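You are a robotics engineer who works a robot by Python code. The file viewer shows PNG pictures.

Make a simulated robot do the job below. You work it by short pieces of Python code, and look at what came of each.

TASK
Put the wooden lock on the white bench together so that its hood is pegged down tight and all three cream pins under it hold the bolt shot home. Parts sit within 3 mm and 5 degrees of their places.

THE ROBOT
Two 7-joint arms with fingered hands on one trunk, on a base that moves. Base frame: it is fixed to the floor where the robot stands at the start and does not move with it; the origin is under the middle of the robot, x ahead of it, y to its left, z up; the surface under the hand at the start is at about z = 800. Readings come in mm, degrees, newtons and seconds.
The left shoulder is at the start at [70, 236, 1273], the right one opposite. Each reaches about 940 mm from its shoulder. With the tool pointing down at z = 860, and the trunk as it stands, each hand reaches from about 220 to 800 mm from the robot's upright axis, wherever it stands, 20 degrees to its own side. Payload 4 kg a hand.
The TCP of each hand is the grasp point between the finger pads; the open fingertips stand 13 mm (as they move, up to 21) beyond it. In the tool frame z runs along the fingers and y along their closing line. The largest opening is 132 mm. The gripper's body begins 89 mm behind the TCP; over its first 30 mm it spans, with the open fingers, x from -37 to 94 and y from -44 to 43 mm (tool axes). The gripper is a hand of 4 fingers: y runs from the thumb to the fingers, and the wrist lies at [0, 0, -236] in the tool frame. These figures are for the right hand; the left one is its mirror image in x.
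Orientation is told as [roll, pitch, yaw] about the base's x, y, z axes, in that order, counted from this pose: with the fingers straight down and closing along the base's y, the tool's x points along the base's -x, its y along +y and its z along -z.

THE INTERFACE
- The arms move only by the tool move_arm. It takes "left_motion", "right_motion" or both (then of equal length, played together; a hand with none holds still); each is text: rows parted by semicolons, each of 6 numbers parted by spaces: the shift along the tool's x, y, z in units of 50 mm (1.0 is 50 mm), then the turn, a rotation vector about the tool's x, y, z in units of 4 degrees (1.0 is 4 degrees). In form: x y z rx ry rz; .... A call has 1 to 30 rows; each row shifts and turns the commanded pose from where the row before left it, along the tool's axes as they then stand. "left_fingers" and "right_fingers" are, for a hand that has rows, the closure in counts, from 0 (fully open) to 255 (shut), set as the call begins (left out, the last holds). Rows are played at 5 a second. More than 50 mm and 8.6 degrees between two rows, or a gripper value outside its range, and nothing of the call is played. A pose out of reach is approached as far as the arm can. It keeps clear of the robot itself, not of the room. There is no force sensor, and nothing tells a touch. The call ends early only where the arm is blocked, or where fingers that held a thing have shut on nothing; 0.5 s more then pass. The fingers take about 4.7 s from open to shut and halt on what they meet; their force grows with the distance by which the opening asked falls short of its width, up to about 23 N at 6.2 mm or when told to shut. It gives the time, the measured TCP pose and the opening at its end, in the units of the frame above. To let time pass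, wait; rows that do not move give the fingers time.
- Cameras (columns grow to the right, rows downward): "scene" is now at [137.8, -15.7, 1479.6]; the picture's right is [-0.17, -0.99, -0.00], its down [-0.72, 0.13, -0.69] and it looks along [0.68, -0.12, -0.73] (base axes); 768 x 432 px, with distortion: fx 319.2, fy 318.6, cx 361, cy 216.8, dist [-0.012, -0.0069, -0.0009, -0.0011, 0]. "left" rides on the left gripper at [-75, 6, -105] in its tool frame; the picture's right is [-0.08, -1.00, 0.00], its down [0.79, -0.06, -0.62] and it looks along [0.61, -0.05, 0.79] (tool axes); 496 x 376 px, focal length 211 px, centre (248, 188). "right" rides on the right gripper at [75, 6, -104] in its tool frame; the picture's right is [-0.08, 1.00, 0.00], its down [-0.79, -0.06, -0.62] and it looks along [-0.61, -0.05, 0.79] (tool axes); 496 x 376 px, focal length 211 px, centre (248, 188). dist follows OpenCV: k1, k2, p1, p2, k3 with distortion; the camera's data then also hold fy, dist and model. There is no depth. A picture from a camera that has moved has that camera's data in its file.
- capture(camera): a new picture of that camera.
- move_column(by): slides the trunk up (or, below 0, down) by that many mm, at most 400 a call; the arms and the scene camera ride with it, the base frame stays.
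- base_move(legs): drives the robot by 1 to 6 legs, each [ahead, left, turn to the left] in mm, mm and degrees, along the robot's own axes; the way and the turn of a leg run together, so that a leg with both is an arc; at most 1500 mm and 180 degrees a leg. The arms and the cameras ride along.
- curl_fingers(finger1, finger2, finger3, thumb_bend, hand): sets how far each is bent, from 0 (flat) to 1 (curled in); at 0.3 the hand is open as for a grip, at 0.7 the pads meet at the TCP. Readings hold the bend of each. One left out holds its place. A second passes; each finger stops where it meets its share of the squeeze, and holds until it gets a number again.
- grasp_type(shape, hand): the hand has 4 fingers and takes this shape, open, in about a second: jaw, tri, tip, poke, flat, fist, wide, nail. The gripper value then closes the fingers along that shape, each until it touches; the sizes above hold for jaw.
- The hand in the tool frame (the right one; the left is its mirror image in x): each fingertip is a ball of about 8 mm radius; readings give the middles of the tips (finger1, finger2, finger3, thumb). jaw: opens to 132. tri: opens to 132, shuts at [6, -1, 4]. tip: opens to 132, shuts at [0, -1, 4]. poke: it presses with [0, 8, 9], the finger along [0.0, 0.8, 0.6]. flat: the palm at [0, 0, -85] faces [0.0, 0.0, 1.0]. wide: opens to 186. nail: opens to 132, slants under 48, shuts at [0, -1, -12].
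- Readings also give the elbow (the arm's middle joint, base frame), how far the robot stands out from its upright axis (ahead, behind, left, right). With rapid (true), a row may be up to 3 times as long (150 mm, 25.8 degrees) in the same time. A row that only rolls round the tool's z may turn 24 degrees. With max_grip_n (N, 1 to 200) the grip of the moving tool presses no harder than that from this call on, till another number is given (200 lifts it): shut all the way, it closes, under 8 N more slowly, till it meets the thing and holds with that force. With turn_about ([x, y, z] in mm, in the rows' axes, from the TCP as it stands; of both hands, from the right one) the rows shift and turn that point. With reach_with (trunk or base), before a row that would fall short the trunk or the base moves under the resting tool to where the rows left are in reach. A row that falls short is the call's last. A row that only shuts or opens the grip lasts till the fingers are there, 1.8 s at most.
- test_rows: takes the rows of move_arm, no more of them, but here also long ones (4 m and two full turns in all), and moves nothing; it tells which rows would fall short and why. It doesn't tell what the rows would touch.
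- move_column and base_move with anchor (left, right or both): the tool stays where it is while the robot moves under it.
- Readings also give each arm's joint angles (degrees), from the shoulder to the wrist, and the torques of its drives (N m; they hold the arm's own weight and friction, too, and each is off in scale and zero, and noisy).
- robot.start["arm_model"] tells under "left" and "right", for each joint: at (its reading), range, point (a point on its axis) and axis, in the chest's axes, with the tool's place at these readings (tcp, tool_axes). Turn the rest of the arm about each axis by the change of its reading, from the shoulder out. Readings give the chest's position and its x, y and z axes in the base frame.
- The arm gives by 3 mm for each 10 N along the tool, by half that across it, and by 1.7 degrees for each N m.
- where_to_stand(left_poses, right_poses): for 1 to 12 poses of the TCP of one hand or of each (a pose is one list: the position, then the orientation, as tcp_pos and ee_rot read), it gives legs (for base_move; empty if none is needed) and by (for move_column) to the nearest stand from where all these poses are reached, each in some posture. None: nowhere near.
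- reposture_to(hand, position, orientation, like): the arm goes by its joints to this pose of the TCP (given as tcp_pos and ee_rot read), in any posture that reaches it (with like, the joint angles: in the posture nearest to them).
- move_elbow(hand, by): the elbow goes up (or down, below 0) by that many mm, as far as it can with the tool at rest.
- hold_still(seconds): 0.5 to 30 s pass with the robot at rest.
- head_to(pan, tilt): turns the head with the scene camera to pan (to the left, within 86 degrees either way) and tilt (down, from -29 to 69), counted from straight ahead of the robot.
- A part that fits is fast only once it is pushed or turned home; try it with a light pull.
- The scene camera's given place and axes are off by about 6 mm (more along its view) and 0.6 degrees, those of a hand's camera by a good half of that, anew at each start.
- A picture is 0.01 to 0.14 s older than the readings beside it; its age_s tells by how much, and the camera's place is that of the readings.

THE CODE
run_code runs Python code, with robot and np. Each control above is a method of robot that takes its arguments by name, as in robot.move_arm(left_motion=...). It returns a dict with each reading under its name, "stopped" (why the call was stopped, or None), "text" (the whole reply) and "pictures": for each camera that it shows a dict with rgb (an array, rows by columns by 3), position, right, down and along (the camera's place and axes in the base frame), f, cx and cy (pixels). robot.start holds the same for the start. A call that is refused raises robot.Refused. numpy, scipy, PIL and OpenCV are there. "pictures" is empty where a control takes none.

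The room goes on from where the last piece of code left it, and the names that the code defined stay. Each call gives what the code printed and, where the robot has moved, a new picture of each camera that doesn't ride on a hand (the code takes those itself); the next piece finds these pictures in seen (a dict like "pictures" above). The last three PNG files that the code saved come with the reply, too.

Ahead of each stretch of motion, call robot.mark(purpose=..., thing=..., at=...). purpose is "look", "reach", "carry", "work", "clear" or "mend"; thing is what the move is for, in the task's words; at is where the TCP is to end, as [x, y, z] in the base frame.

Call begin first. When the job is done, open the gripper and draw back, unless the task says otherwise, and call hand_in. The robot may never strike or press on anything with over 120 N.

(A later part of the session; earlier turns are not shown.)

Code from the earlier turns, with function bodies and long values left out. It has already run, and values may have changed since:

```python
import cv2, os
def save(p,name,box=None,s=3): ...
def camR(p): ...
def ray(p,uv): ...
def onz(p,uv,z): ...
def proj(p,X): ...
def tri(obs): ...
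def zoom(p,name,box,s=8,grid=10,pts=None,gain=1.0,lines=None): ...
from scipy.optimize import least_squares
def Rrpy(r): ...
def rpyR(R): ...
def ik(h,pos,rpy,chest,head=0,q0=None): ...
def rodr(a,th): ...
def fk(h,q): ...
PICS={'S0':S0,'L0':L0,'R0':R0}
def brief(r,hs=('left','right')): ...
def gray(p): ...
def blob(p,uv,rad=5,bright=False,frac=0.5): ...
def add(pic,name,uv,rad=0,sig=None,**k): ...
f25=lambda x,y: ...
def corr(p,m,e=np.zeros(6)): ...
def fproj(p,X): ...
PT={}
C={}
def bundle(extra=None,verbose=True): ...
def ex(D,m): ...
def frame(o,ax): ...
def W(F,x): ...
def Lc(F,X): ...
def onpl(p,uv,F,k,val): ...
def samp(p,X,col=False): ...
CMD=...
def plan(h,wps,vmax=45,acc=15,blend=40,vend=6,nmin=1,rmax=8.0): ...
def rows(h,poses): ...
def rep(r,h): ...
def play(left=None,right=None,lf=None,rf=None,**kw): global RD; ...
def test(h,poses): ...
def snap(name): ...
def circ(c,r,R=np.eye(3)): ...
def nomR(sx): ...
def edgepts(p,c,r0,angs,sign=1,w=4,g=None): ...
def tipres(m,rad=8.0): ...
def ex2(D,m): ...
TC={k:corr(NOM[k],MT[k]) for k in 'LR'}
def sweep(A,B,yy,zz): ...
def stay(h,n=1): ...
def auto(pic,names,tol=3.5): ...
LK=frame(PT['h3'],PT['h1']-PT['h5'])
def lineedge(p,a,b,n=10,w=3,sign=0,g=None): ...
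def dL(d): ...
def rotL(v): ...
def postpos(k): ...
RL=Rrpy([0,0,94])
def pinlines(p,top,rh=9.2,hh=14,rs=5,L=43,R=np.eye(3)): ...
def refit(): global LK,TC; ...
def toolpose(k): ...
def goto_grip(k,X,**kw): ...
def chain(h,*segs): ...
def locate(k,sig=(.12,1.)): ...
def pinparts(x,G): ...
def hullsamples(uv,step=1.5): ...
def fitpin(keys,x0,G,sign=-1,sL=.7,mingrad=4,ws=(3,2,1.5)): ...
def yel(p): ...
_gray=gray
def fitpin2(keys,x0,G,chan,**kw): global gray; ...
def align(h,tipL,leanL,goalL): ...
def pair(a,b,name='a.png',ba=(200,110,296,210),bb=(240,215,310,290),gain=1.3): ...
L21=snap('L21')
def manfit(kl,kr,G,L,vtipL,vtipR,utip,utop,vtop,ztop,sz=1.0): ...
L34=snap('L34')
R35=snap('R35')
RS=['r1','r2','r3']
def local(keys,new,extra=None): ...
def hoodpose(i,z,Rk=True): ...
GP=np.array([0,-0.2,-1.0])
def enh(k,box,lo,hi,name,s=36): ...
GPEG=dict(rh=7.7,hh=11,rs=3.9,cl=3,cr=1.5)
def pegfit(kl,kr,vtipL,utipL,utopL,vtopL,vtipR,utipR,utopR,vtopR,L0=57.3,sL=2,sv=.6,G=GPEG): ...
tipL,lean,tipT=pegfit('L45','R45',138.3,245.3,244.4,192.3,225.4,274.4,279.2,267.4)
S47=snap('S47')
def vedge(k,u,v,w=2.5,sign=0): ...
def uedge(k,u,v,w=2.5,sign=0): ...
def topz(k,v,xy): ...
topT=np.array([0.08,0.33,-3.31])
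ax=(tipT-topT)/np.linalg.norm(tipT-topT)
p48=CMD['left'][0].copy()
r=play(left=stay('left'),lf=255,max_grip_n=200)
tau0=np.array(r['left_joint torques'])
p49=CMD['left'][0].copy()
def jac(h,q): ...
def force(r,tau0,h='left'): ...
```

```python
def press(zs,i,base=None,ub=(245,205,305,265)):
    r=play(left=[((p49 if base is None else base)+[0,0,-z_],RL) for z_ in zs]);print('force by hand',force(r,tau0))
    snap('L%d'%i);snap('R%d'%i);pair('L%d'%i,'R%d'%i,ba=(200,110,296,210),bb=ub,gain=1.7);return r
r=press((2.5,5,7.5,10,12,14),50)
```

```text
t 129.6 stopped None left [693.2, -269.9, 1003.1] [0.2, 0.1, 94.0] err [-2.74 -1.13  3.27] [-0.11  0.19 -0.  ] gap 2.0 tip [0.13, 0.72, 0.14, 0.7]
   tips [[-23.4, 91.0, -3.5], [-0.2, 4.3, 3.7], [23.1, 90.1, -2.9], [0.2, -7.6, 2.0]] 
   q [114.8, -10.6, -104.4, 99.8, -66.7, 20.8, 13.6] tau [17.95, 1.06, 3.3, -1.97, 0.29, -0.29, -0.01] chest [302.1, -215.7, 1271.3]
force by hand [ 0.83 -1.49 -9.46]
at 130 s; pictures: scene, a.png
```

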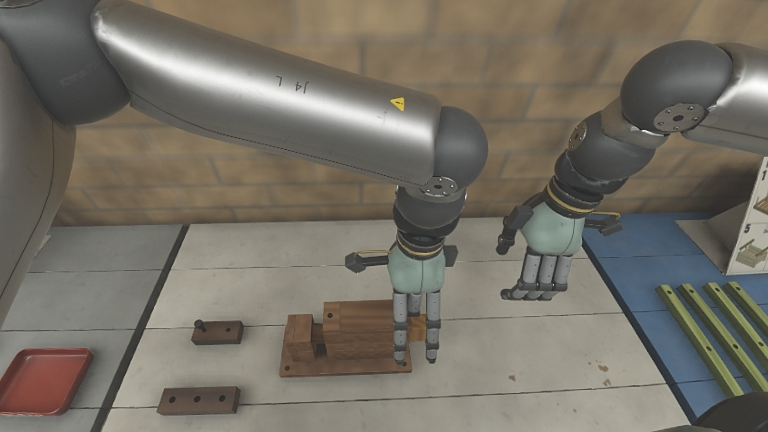

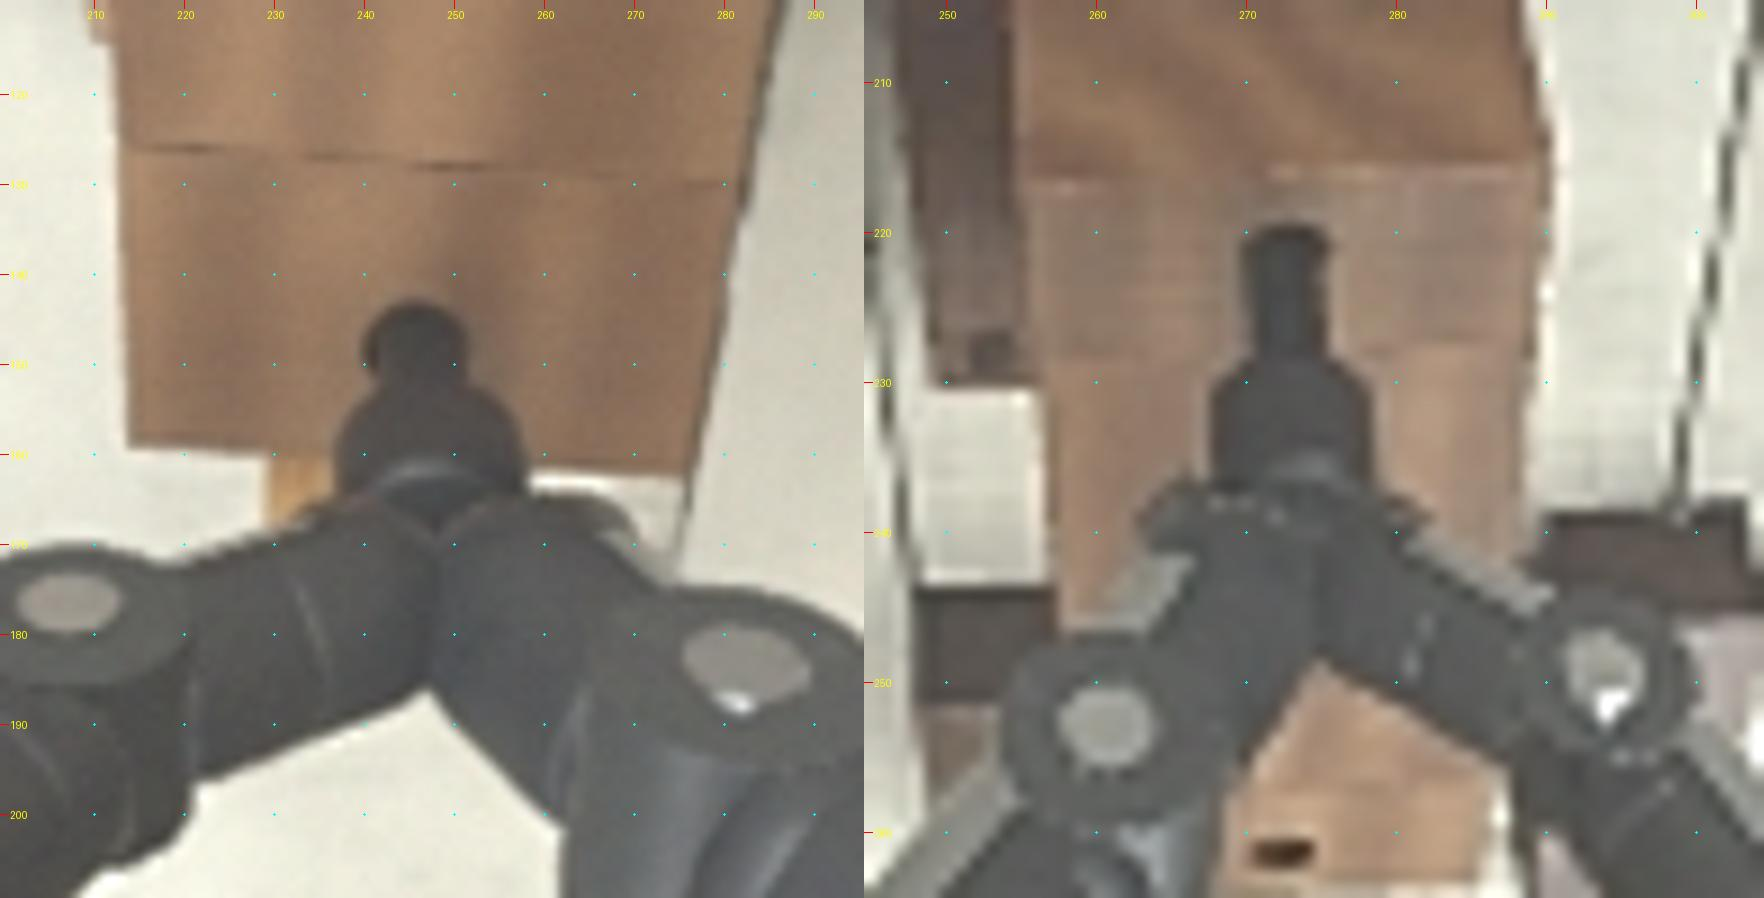

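```python
base=p49+dL([-1.8,0,0])
r=press((14.5,16,18,20),51,base)
```

```text
t 130.9 stopped None left [692.8, -269.8, 997.4] [0.1, 0.2, 93.9] err [-1.34 -0.9   3.57] [-0.21  0.09 -0.1 ] gap 0.1 tip [0.27, 0.72, 0.23, 0.7]
   tips [[-23.3, 78.6, 3.8], [-0.2, 4.3, 3.7], [22.5, 81.0, 2.0], [0.4, -7.1, 3.2]] 
   q [114.2, -10.6, -104.8, 100.2, -66.4, 19.9, 14.0] tau [17.62, 0.56, 3.09, -1.45, 0.15, -0.06, 0.0] chest [302.2, -215.9, 1271.4]
force by hand [  0.04  -0.72 -10.02]
at 131 s; pictures: scene, a.png
```

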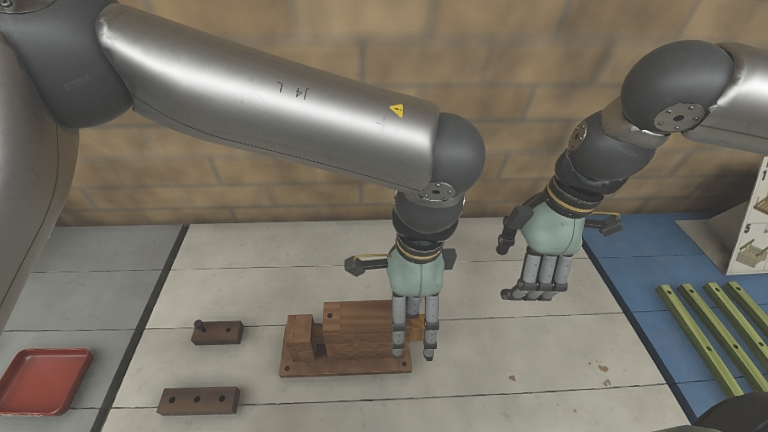

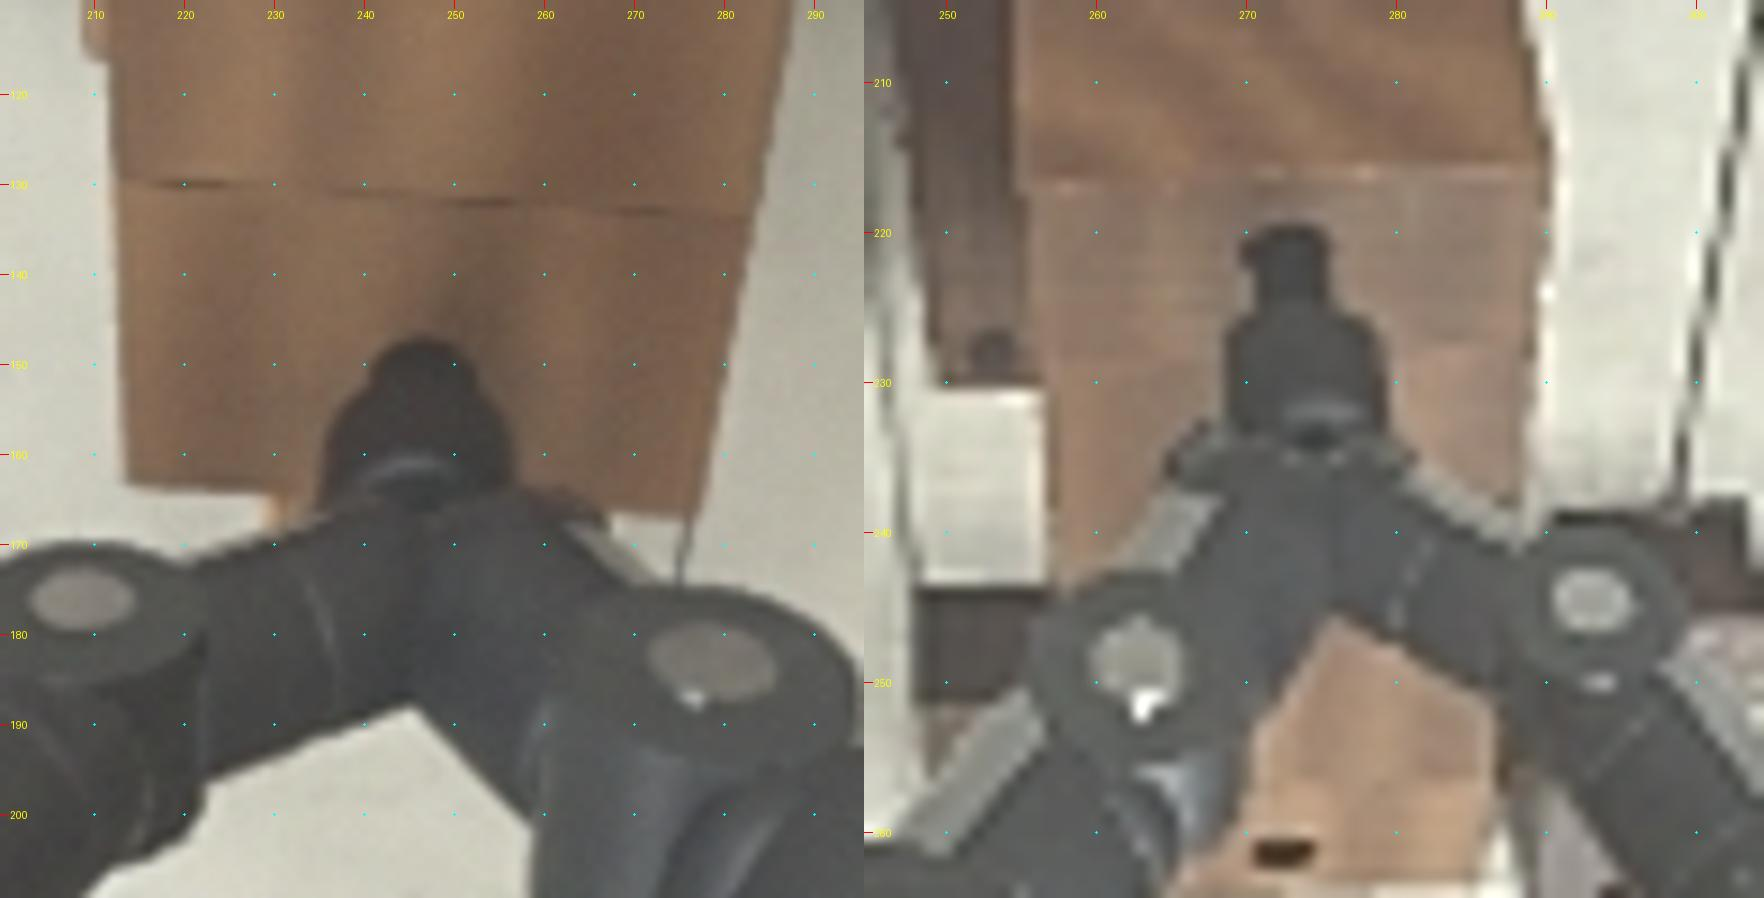

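```python
base=p49+dL([-1.5,0,0])
r=press((23,26,29,31.5,33.5,35,36),52,base)
```

```text
t 132.5 stopped None left [692.1, -269.8, 985.4] [0.1, 0.2, 94.0] err [-2.34 -0.93  7.57] [-0.21  0.09 -0.  ] gap 0.1 tip [0.27, 0.72, 0.26, 0.7]
   tips [[-23.3, 78.6, 3.8], [-0.2, 4.3, 3.7], [22.9, 77.6, 4.3], [0.4, -7.1, 3.2]] 
   q [112.9, -11.2, -105.9, 99.6, -65.8, 18.7, 13.8] tau [12.82, -0.79, 1.23, -1.13, 0.73, -0.63, -0.06] chest [300.5, -215.8, 1272.9]
force by hand [  1.39  -3.55 -21.27]
at 133 s; pictures: scene, a.png
```

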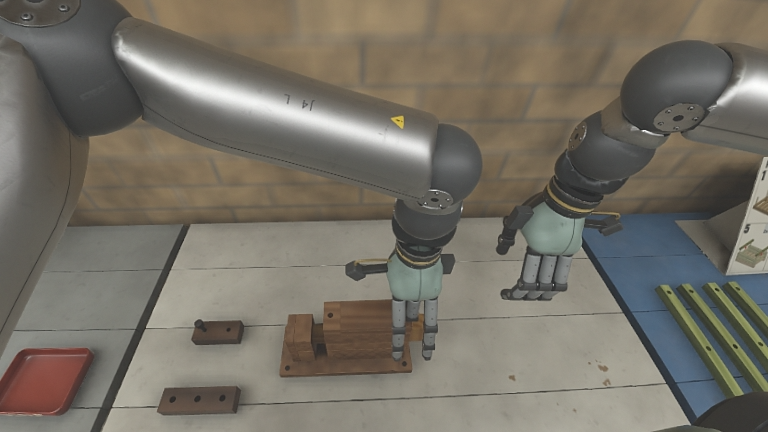

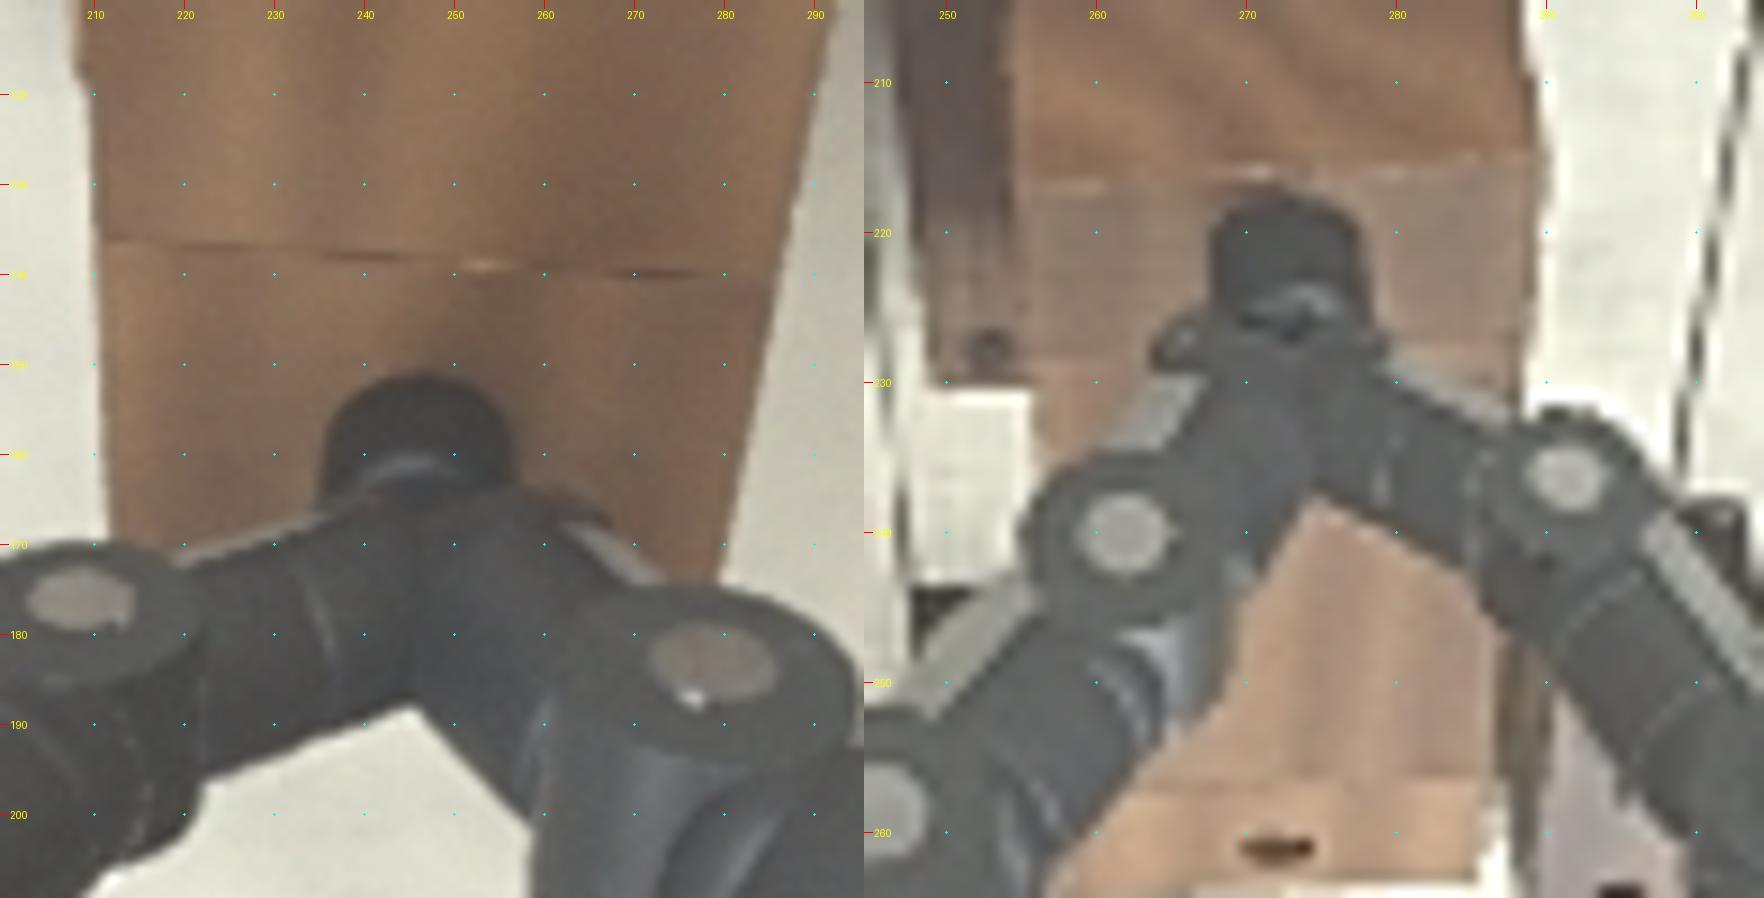

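```python
r=press((38,40),53,base)
for k in('R52','R53'):
    auto(k,['sFR','sBR']);locate(k);v=vedge(k,272.6,217.6,1.5,-1)
    print(k,v,'seated would be',fproj(C[k],circ(W(LK,[0,-63.2,27]),7.6))[:,1].min())
for k in('L52','L53'):print(k,vedge(k,246,151,2,-1),np.argmin(cv2.resize(_gray(PICS[k])[130:146,228:240].mean(1)[:,None],(1,160),interpolation=cv2.INTER_CUBIC))/10+130)
```

```text
t 133.2 stopped None left [692.1, -269.9, 985.2] [-0.1, 0.2, 94.0] err [-2.34 -1.03 11.37] [-0.19 -0.11  0.  ] gap 0.1 tip [0.27, 0.72, 0.26, 0.7]
   tips [[-23.3, 78.6, 3.8], [-0.2, 4.3, 3.7], [22.9, 77.6, 4.3], [0.4, -7.1, 3.2]] 
   q [112.8, -11.3, -105.9, 99.5, -65.8, 18.5, 13.8] tau [8.92, -1.74, -0.51, -0.69, 1.16, -0.74, -0.07] chest [299.4, -213.7, 1272.6]
force by hand [  1.41  -5.18 -30.24]
R52 [-0.04  0.04  0.   -0.38 -0.37  0.07] ['sFR', 'sBR'] max res 0.05
R52 217.1 seated would be 217.62340395571024
R53 [ 0.02 -0.    0.01 -0.01  0.17  0.07] ['sFR', 'sBR'] max res 0.06
R53 217.5 seated would be 217.702516303763
L52 150.9 138.2
L53 151.4 138.4
at 133 s; pictures: scene, a.png
```

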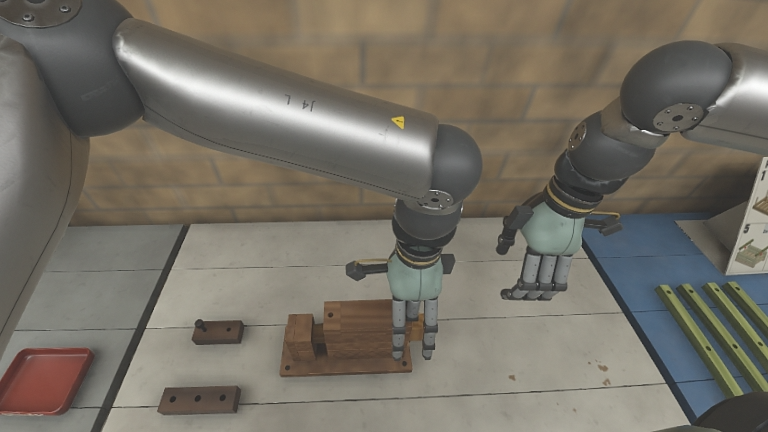

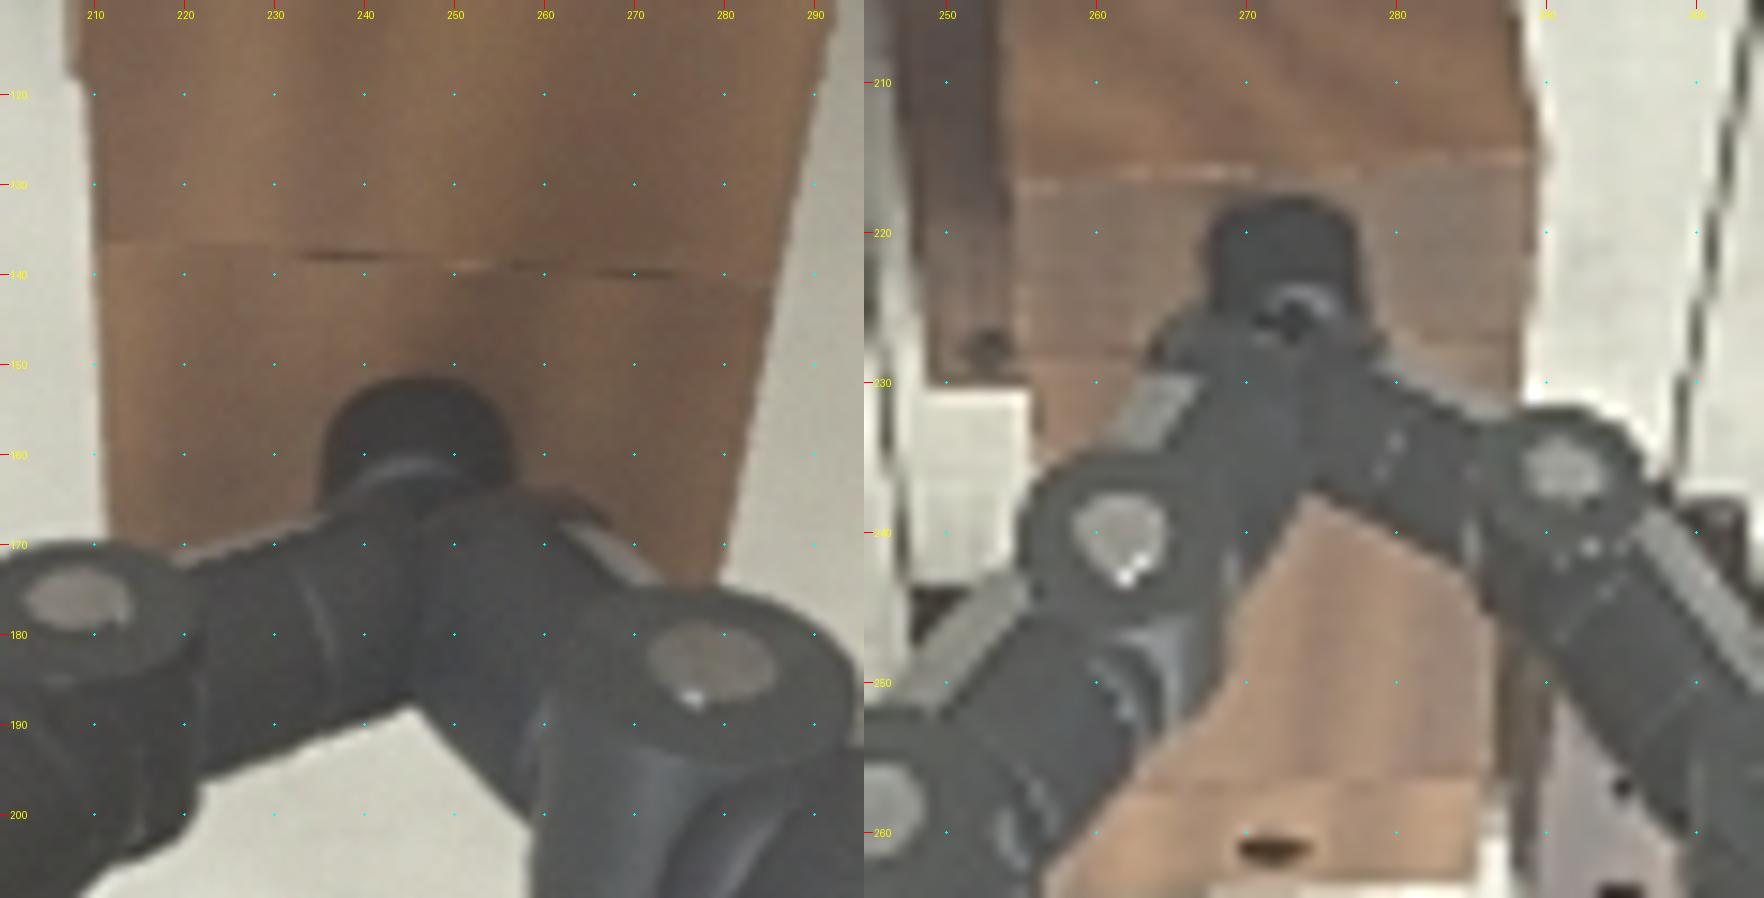

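```python
robot.mark(purpose='clear',thing='peg',at=(base+[0,0,-15]).round(1).tolist())
r=press((35,26,15),54,base)
p=CMD['left'][0].copy();hov=PT['peg1']+[3.8,-.6,28]
robot.mark(purpose='reach',thing='peg',at=(PT['peg1']+[0,0,-1]).round(1).tolist())
ps=plan('left',[(p+[0,5,18],RL),([703,40,1000],RL),(hov+[0,0,28],RL),(hov,RL)],vmax=46,acc=12,vend=6,blend=[9,50,25])
r=play(left=ps,lf=198)
L55=snap('L55');R55=snap('R55');S55=snap('S55')
zoom(L55,'b.png',(185,100,315,235),7,10,gain=2,lines=sum([pinlines(C['L55'],PT[k],7.6,11,4,PT[k][2]-828) for k in('peg1',)],[]))
zoom(R55,'c.png',(245,195,305,275),12,10,gain=1.6)
print(fproj(C['L55'],PT['peg1']))
auto('S55',RS+['sFL','sFR']);auto('R55',RS+['sFR','sBR']);locate('S55');locate('R55');auto('S55',['K1']);auto('R55',['K1'])
K=local(['S55','R55'],['K1'],lambda D:[(Lc(LK,D['K1'])[2]-27.05)/.1])
```

```text
t 134.4 stopped None left [692.1, -268.1, 999.3] [0.2, 0.0, 94.0] err [-2.34  0.77  0.47] [-0.01  0.2  -0.  ] gap 0.1 tip [0.27, 0.72, 0.26, 0.7]
   tips [[-23.3, 78.6, 3.8], [-0.4, 5.0, 4.3], [22.9, 77.6, 4.3], [-0.2, -6.4, 2.9]] 
   q [114.1, -10.6, -104.4, 100.2, -66.9, 19.9, 13.9] tau [21.49, 1.76, 4.89, -2.89, 0.05, 0.15, -0.06] chest [301.6, -216.2, 1273.2]
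force by hand [-0.36  0.01 -1.07]
t 138.3 stopped None left [706.5, 130.5, 889.2] [0.2, 0.0, 94.0] err [-1.4  -0.6  -0.46] [-0.01  0.2  -0.  ] gap 30.3 tip [0.05, 0.61, 0.02, 0.61]
   tips [[-23.1, 97.2, -8.5], [0.1, 23.2, 4.2], [23.1, 102.0, -12.5], [0.9, -24.7, 3.1]] 
   q [105.4, 45.9, -124.1, 113.3, -64.8, 1.1, -33.5] tau [23.35, -2.71, 5.09, -0.42, -0.02, 0.02, -0.05] chest [302.7, -212.9, 1270.8]
[[244.51 157.58]]
S55 [-0.02 -0.01  0.01  0.03 -0.11  0.09] ['r1', 'r2', 'r3', 'sFL', 'sFR'] max res 0.07
R55 [ 0.02 -0.05  0.01  0.27  0.03 -0.19] ['r1', 'r2', 'r3', 'sFR', 'sBR'] max res 0.13
S55 [-0.03 -0.01  0.01  0.01 -0.01  0.1 ]
R55 [ 0.02 -0.06 -0.01  0.17 -0.01 -0.11]
max res 0.7
K1 [-0.5  63.28 27.06] [0.34 0.41 0.1 ]
at 138 s; pictures: scene, a.png, b.png, c.png
```

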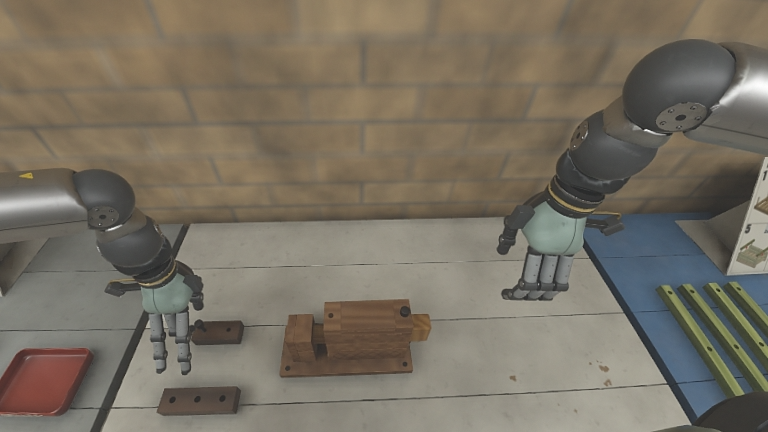

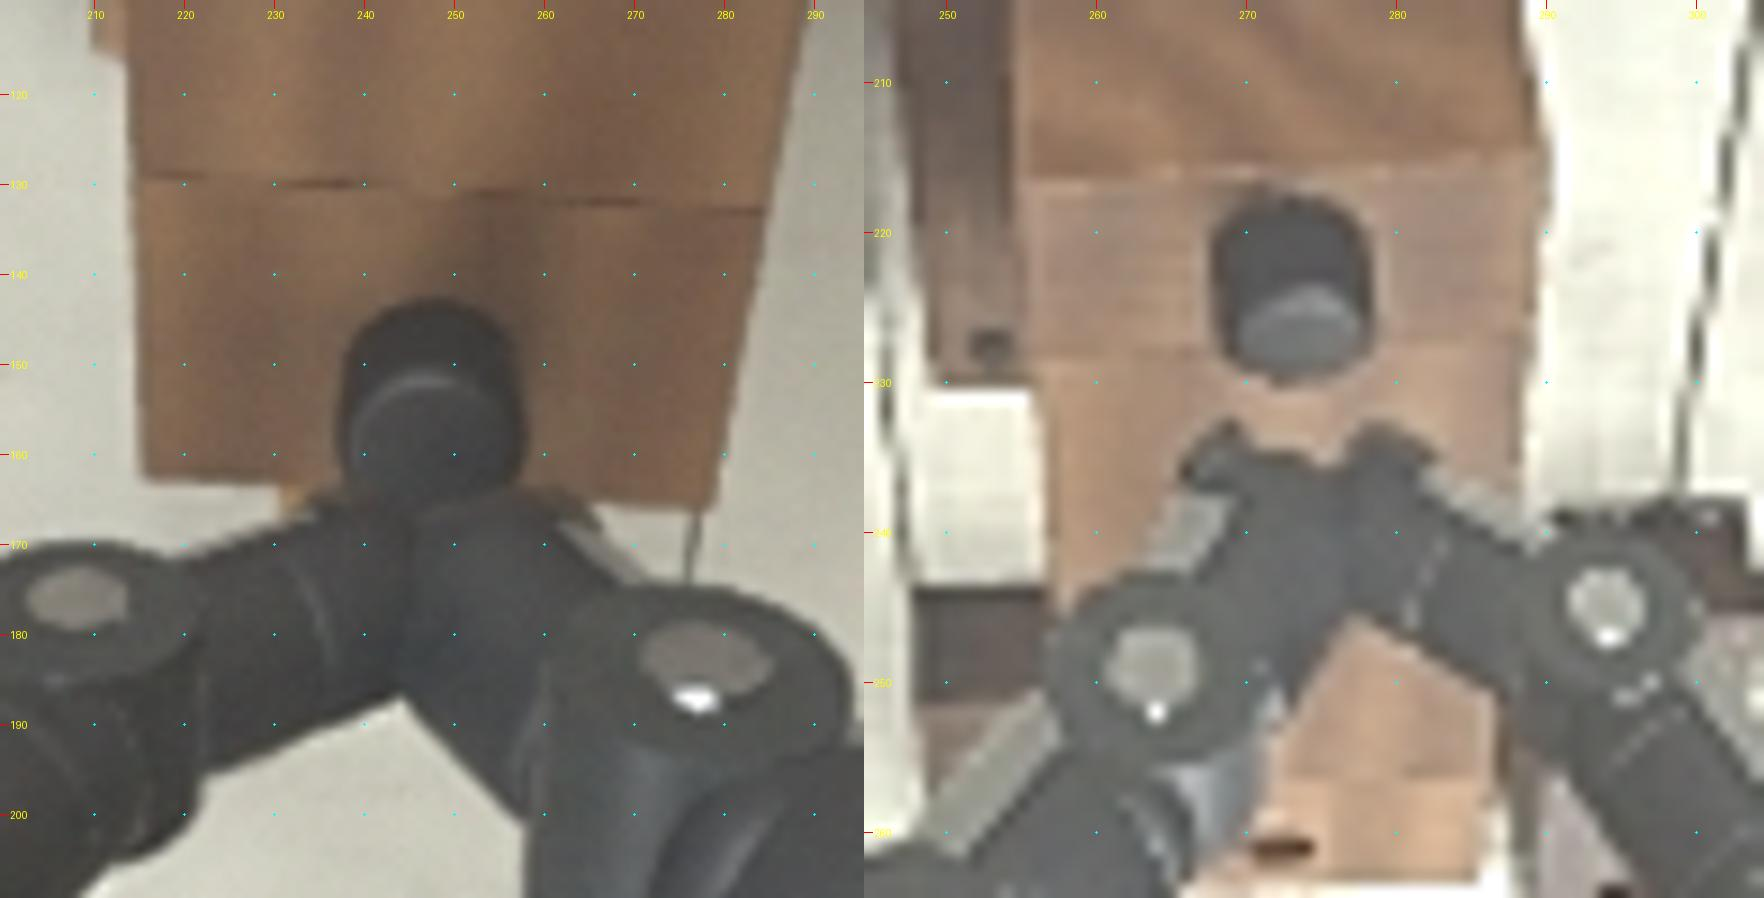

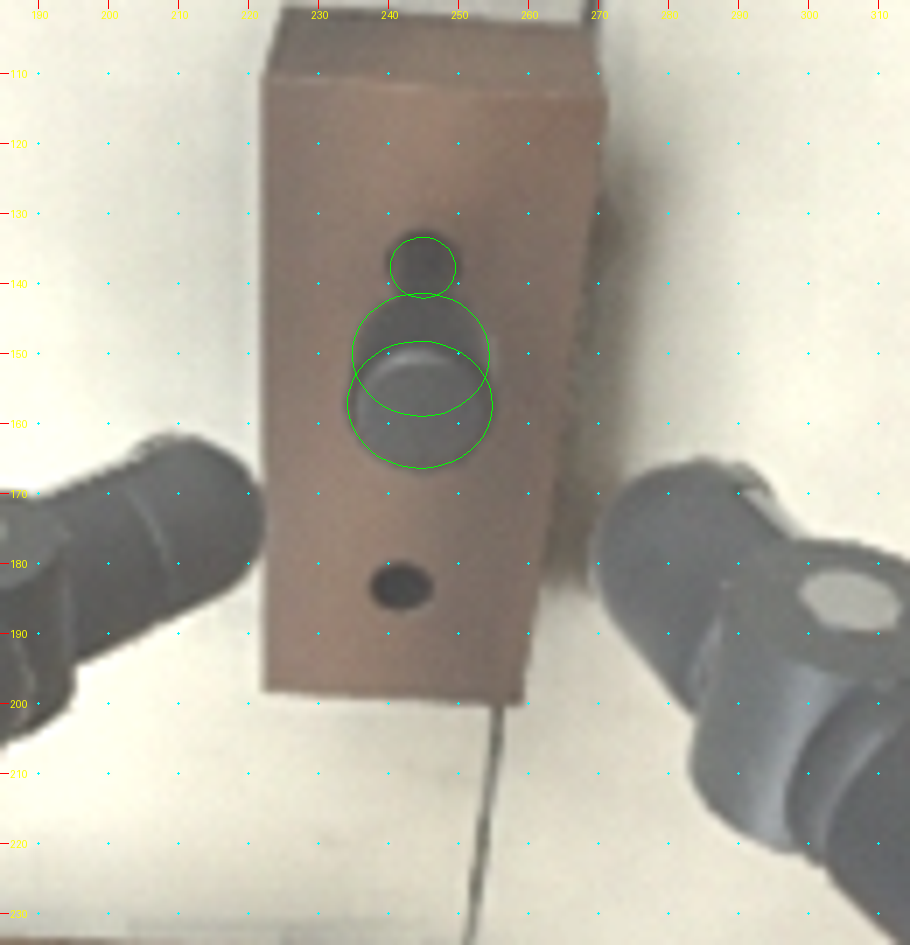

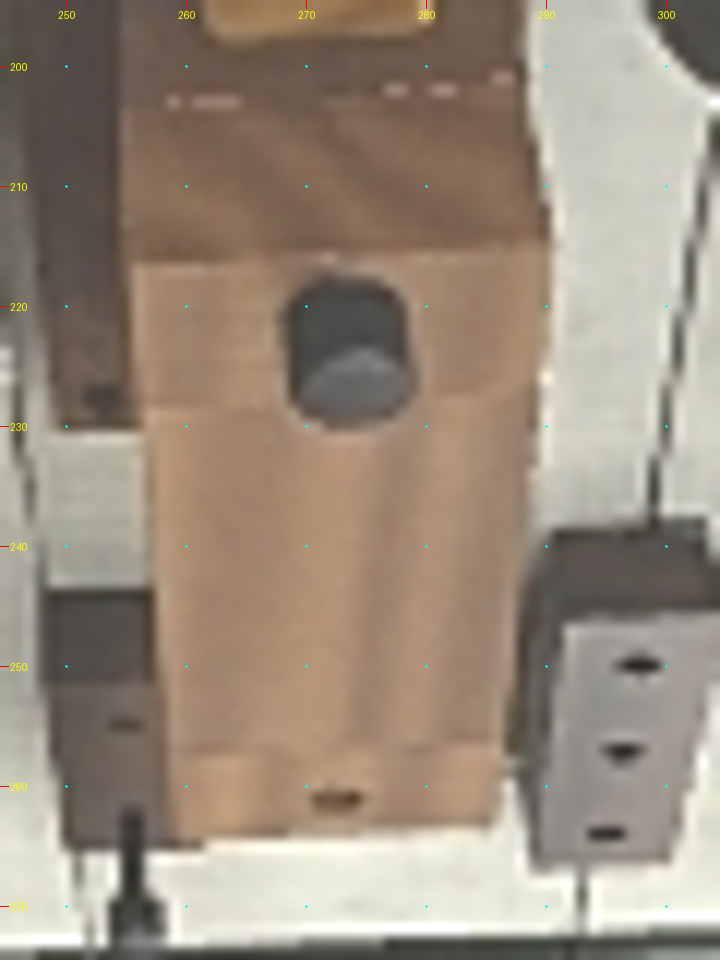

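```python
PT['K1']=K[0]
print('peg A top',topz('R55',vedge('R55',273.3,230.4,2,1),[0,-63.2]))
add('L55','peg1',(244.7,157.9),0,.2);locate('L55')
r=goto_grip('L55',PT['peg1']+[-.3,.2,0])
L56=snap('L56')
zoom(L56,'a.png',(185,110,315,235),9,10,gain=2,lines=pinlines(TC['L'],GP,7.6,11,4,33.5,np.diag([1,-1,-1.])))
```

```text
peg A top 39.34510689334555
L55 [-0.01  0.    0.   -0.13 -0.2  -0.03] ['peg1'] max res 0.01
move [ -0.9    1.11 -27.98]
t 139.4 stopped None left [703.3, 131.4, 859.8] [0.2, 0.0, 94.0] err [-3.7  -0.81 -1.88] [-0.01  0.2  -0.  ] gap 30.3 tip [0.01, 0.61, 0.02, 0.61]
   tips [[-23.0, 102.3, -11.7], [0.1, 23.2, 4.2], [23.1, 102.0, -12.5], [0.9, -24.7, 3.1]] 
   q [101.9, 45.3, -125.0, 111.4, -62.3, -1.4, -34.9] tau [24.17, -2.47, 5.08, -0.2, 0.02, -0.07, -0.04] chest [302.7, -212.8, 1270.8]
at 139 s; pictures: scene, a.png
```

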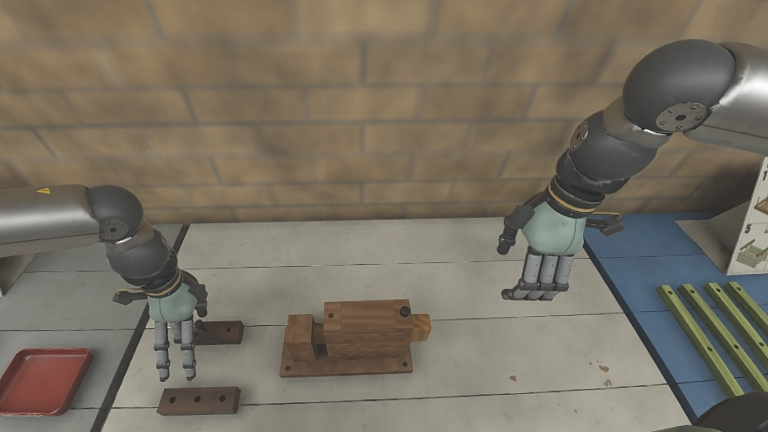

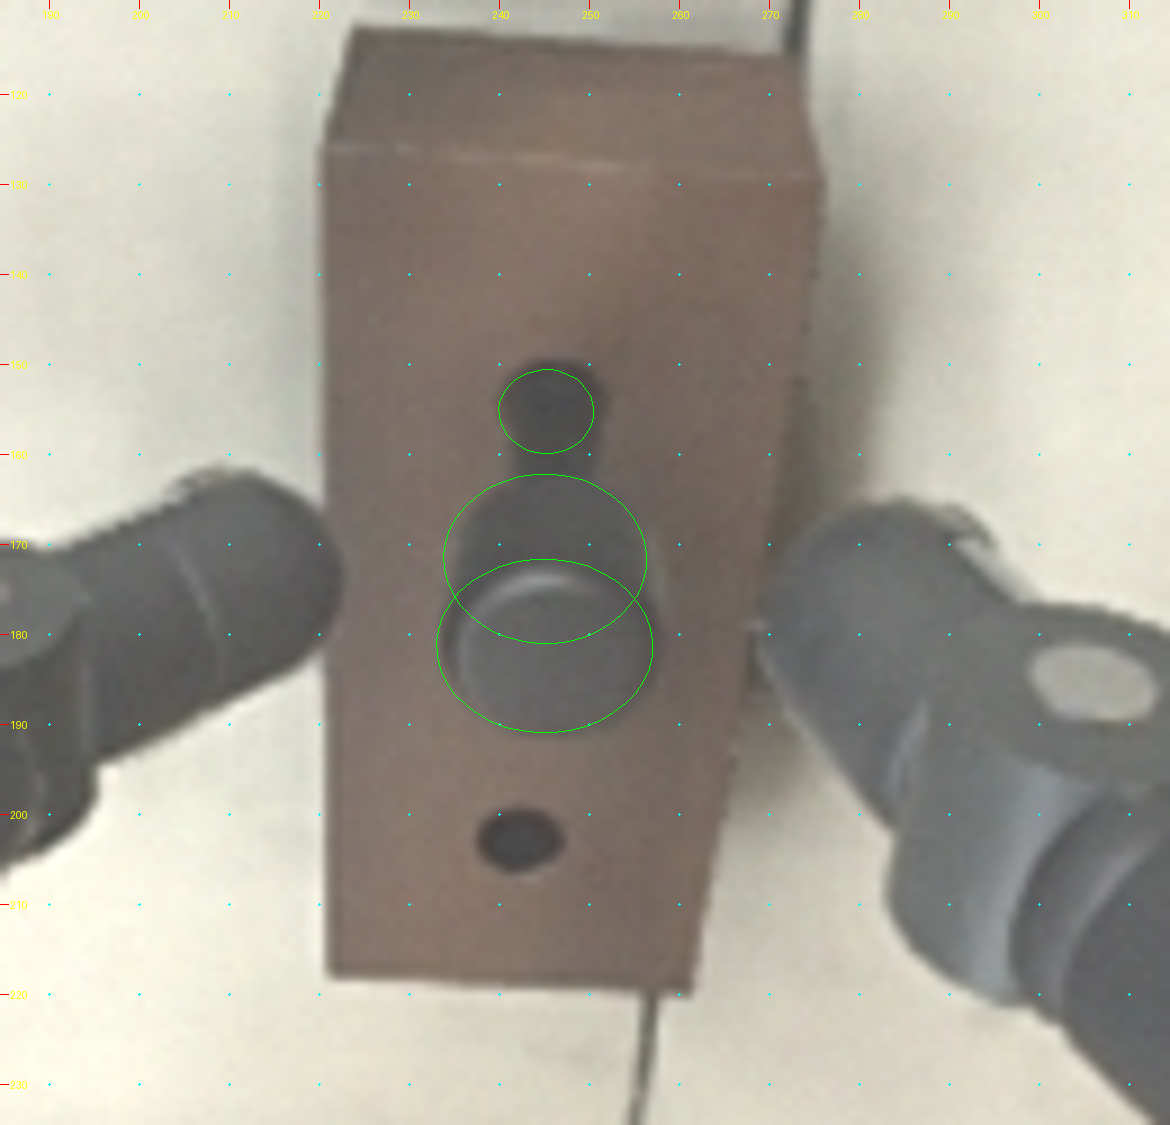

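```python
r=play(left=[(CMD['left'][0]+RL@np.array([.2,-.6,0]),RL)],lf=255,max_grip_n=10)
assert 9<r['left_finger_gap']<15
p=CMD['left'][0].copy();tg=W(LK,[2.8,62.7,91.5])
robot.mark(purpose='carry',thing='peg',at=W(LK,[0,63,59]).round(1).tolist())
ps=plan('left',[(p+[0,0,70],RL),([698,50,1030],RL),([686,-75,1044],RL),(tg,RL)],vmax=42,acc=5,vend=5,blend=[35,40,35])
r=play(left=ps)
L57=snap('L57');R57=snap('R57')
auto('R57',['sFR','sBR','K1']);locate('R57')
pair('L57','R57',ba=(200,100,296,240),bb=(245,240,305,300),gain=1.7)
enh('L57',(234,126,258,152),20,85,'b.png')
enh('R57',(261,254,287,280),20,120,'c.png')
print(fproj(C['L57'],np.array([PT['K1'],W(LK,[0,-63.2,39.3])])))
print(_gray(L57)[129:147,239:254].round().astype(int))
```

```text
t 141.1 stopped None left [704.4, 131.4, 862.0] [0.2, 0.0, 94.0] err [-3.21 -0.66  0.32] [-0.01  0.2  -0.  ] gap 11.5 tip [0.11, 0.67, 0.11, 0.66]
   tips [[-22.7, 92.1, -3.9], [-0.1, 12.9, 4.7], [23.0, 93.2, -3.6], [-0.1, -15.8, 2.7]] 
   q [101.9, 45.2, -124.9, 111.2, -62.3, -1.3, -34.9] tau [23.68, -2.46, 5.36, -0.43, 0.01, -0.02, -0.04] chest [302.6, -212.9, 1270.8]
t 145.6 stopped None left [684.4, -142.7, 1026.3] [0.2, 0.0, 94.0] err [-1.72  0.54  0.01] [-0.01  0.2  -0.  ] gap 11.4 tip [0.26, 0.67, 0.26, 0.66]
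   tips [[-23.0, 78.2, 3.3], [-0.1, 12.9, 4.7], [23.2, 78.6, 3.4], [-0.1, -15.8, 2.7]] 
   q [116.8, 10.4, -104.7, 117.6, -69.0, 18.9, 9.4] tau [23.41, 0.5, 5.34, -2.36, -0.07, -0.01, -0.03] chest [302.7, -214.4, 1273.2]
R57 [ 0.04 -0.   -0.03  0.06  0.37  0.02] ['sFR', 'sBR', 'K1'] max res 0.09
[[244.32 137.89]
 [237.9  240.12]]
[[77 80 80 81 81 78 78 79 78 76 74 74 72 72 68]
 [76 79 81 82 82 82 80 79 79 78 75 75 72 71 70]
 [78 79 83 82 78 76 74 77 76 78 77 75 74 72 71]
 [78 81 77 65 49 44 42 45 54 67 76 74 74 72 70]
 [78 77 61 40 31 31 32 32 35 46 66 75 74 72 71]
 [76 65 41 32 32 34 36 35 35 36 51 72 74 72 71]
 [73 51 34 33 35 33 35 36 36 37 43 65 73 72 70]
 [75 46 33 34 34 35 35 35 36 39 41 58 72 72 70]
 [73 46 32 35 35 34 36 36 37 38 39 56 71 71 69]
 [75 57 37 34 35 36 36 36 38 38 45 64 71 70 69]
 [78 71 49 37 38 37 37 38 39 43 54 70 71 68 67]
 [78 79 77 57 45 42 41 41 44 49 60 70 68 68 68]
 [77 79 82 70 54 43 41 42 43 47 52 64 69 68 68]
 [77 79 80 63 52 44 43 43 44 46 50 59 69 68 67]
 [79 80 78 59 49 45 44 45 45 47 50 57 67 66 67]
 [79 81 77 58 49 46 45 46 45 46 50 55 65 69 67]
 [78 81 77 58 48 46 46 46 45 45 49 54 64 67 67]
 [78 79 74 57 48 46 45 47 46 46 49 55 64 69 68]]
at 146 s; pictures: scene, a.png, b.png, c.png
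```

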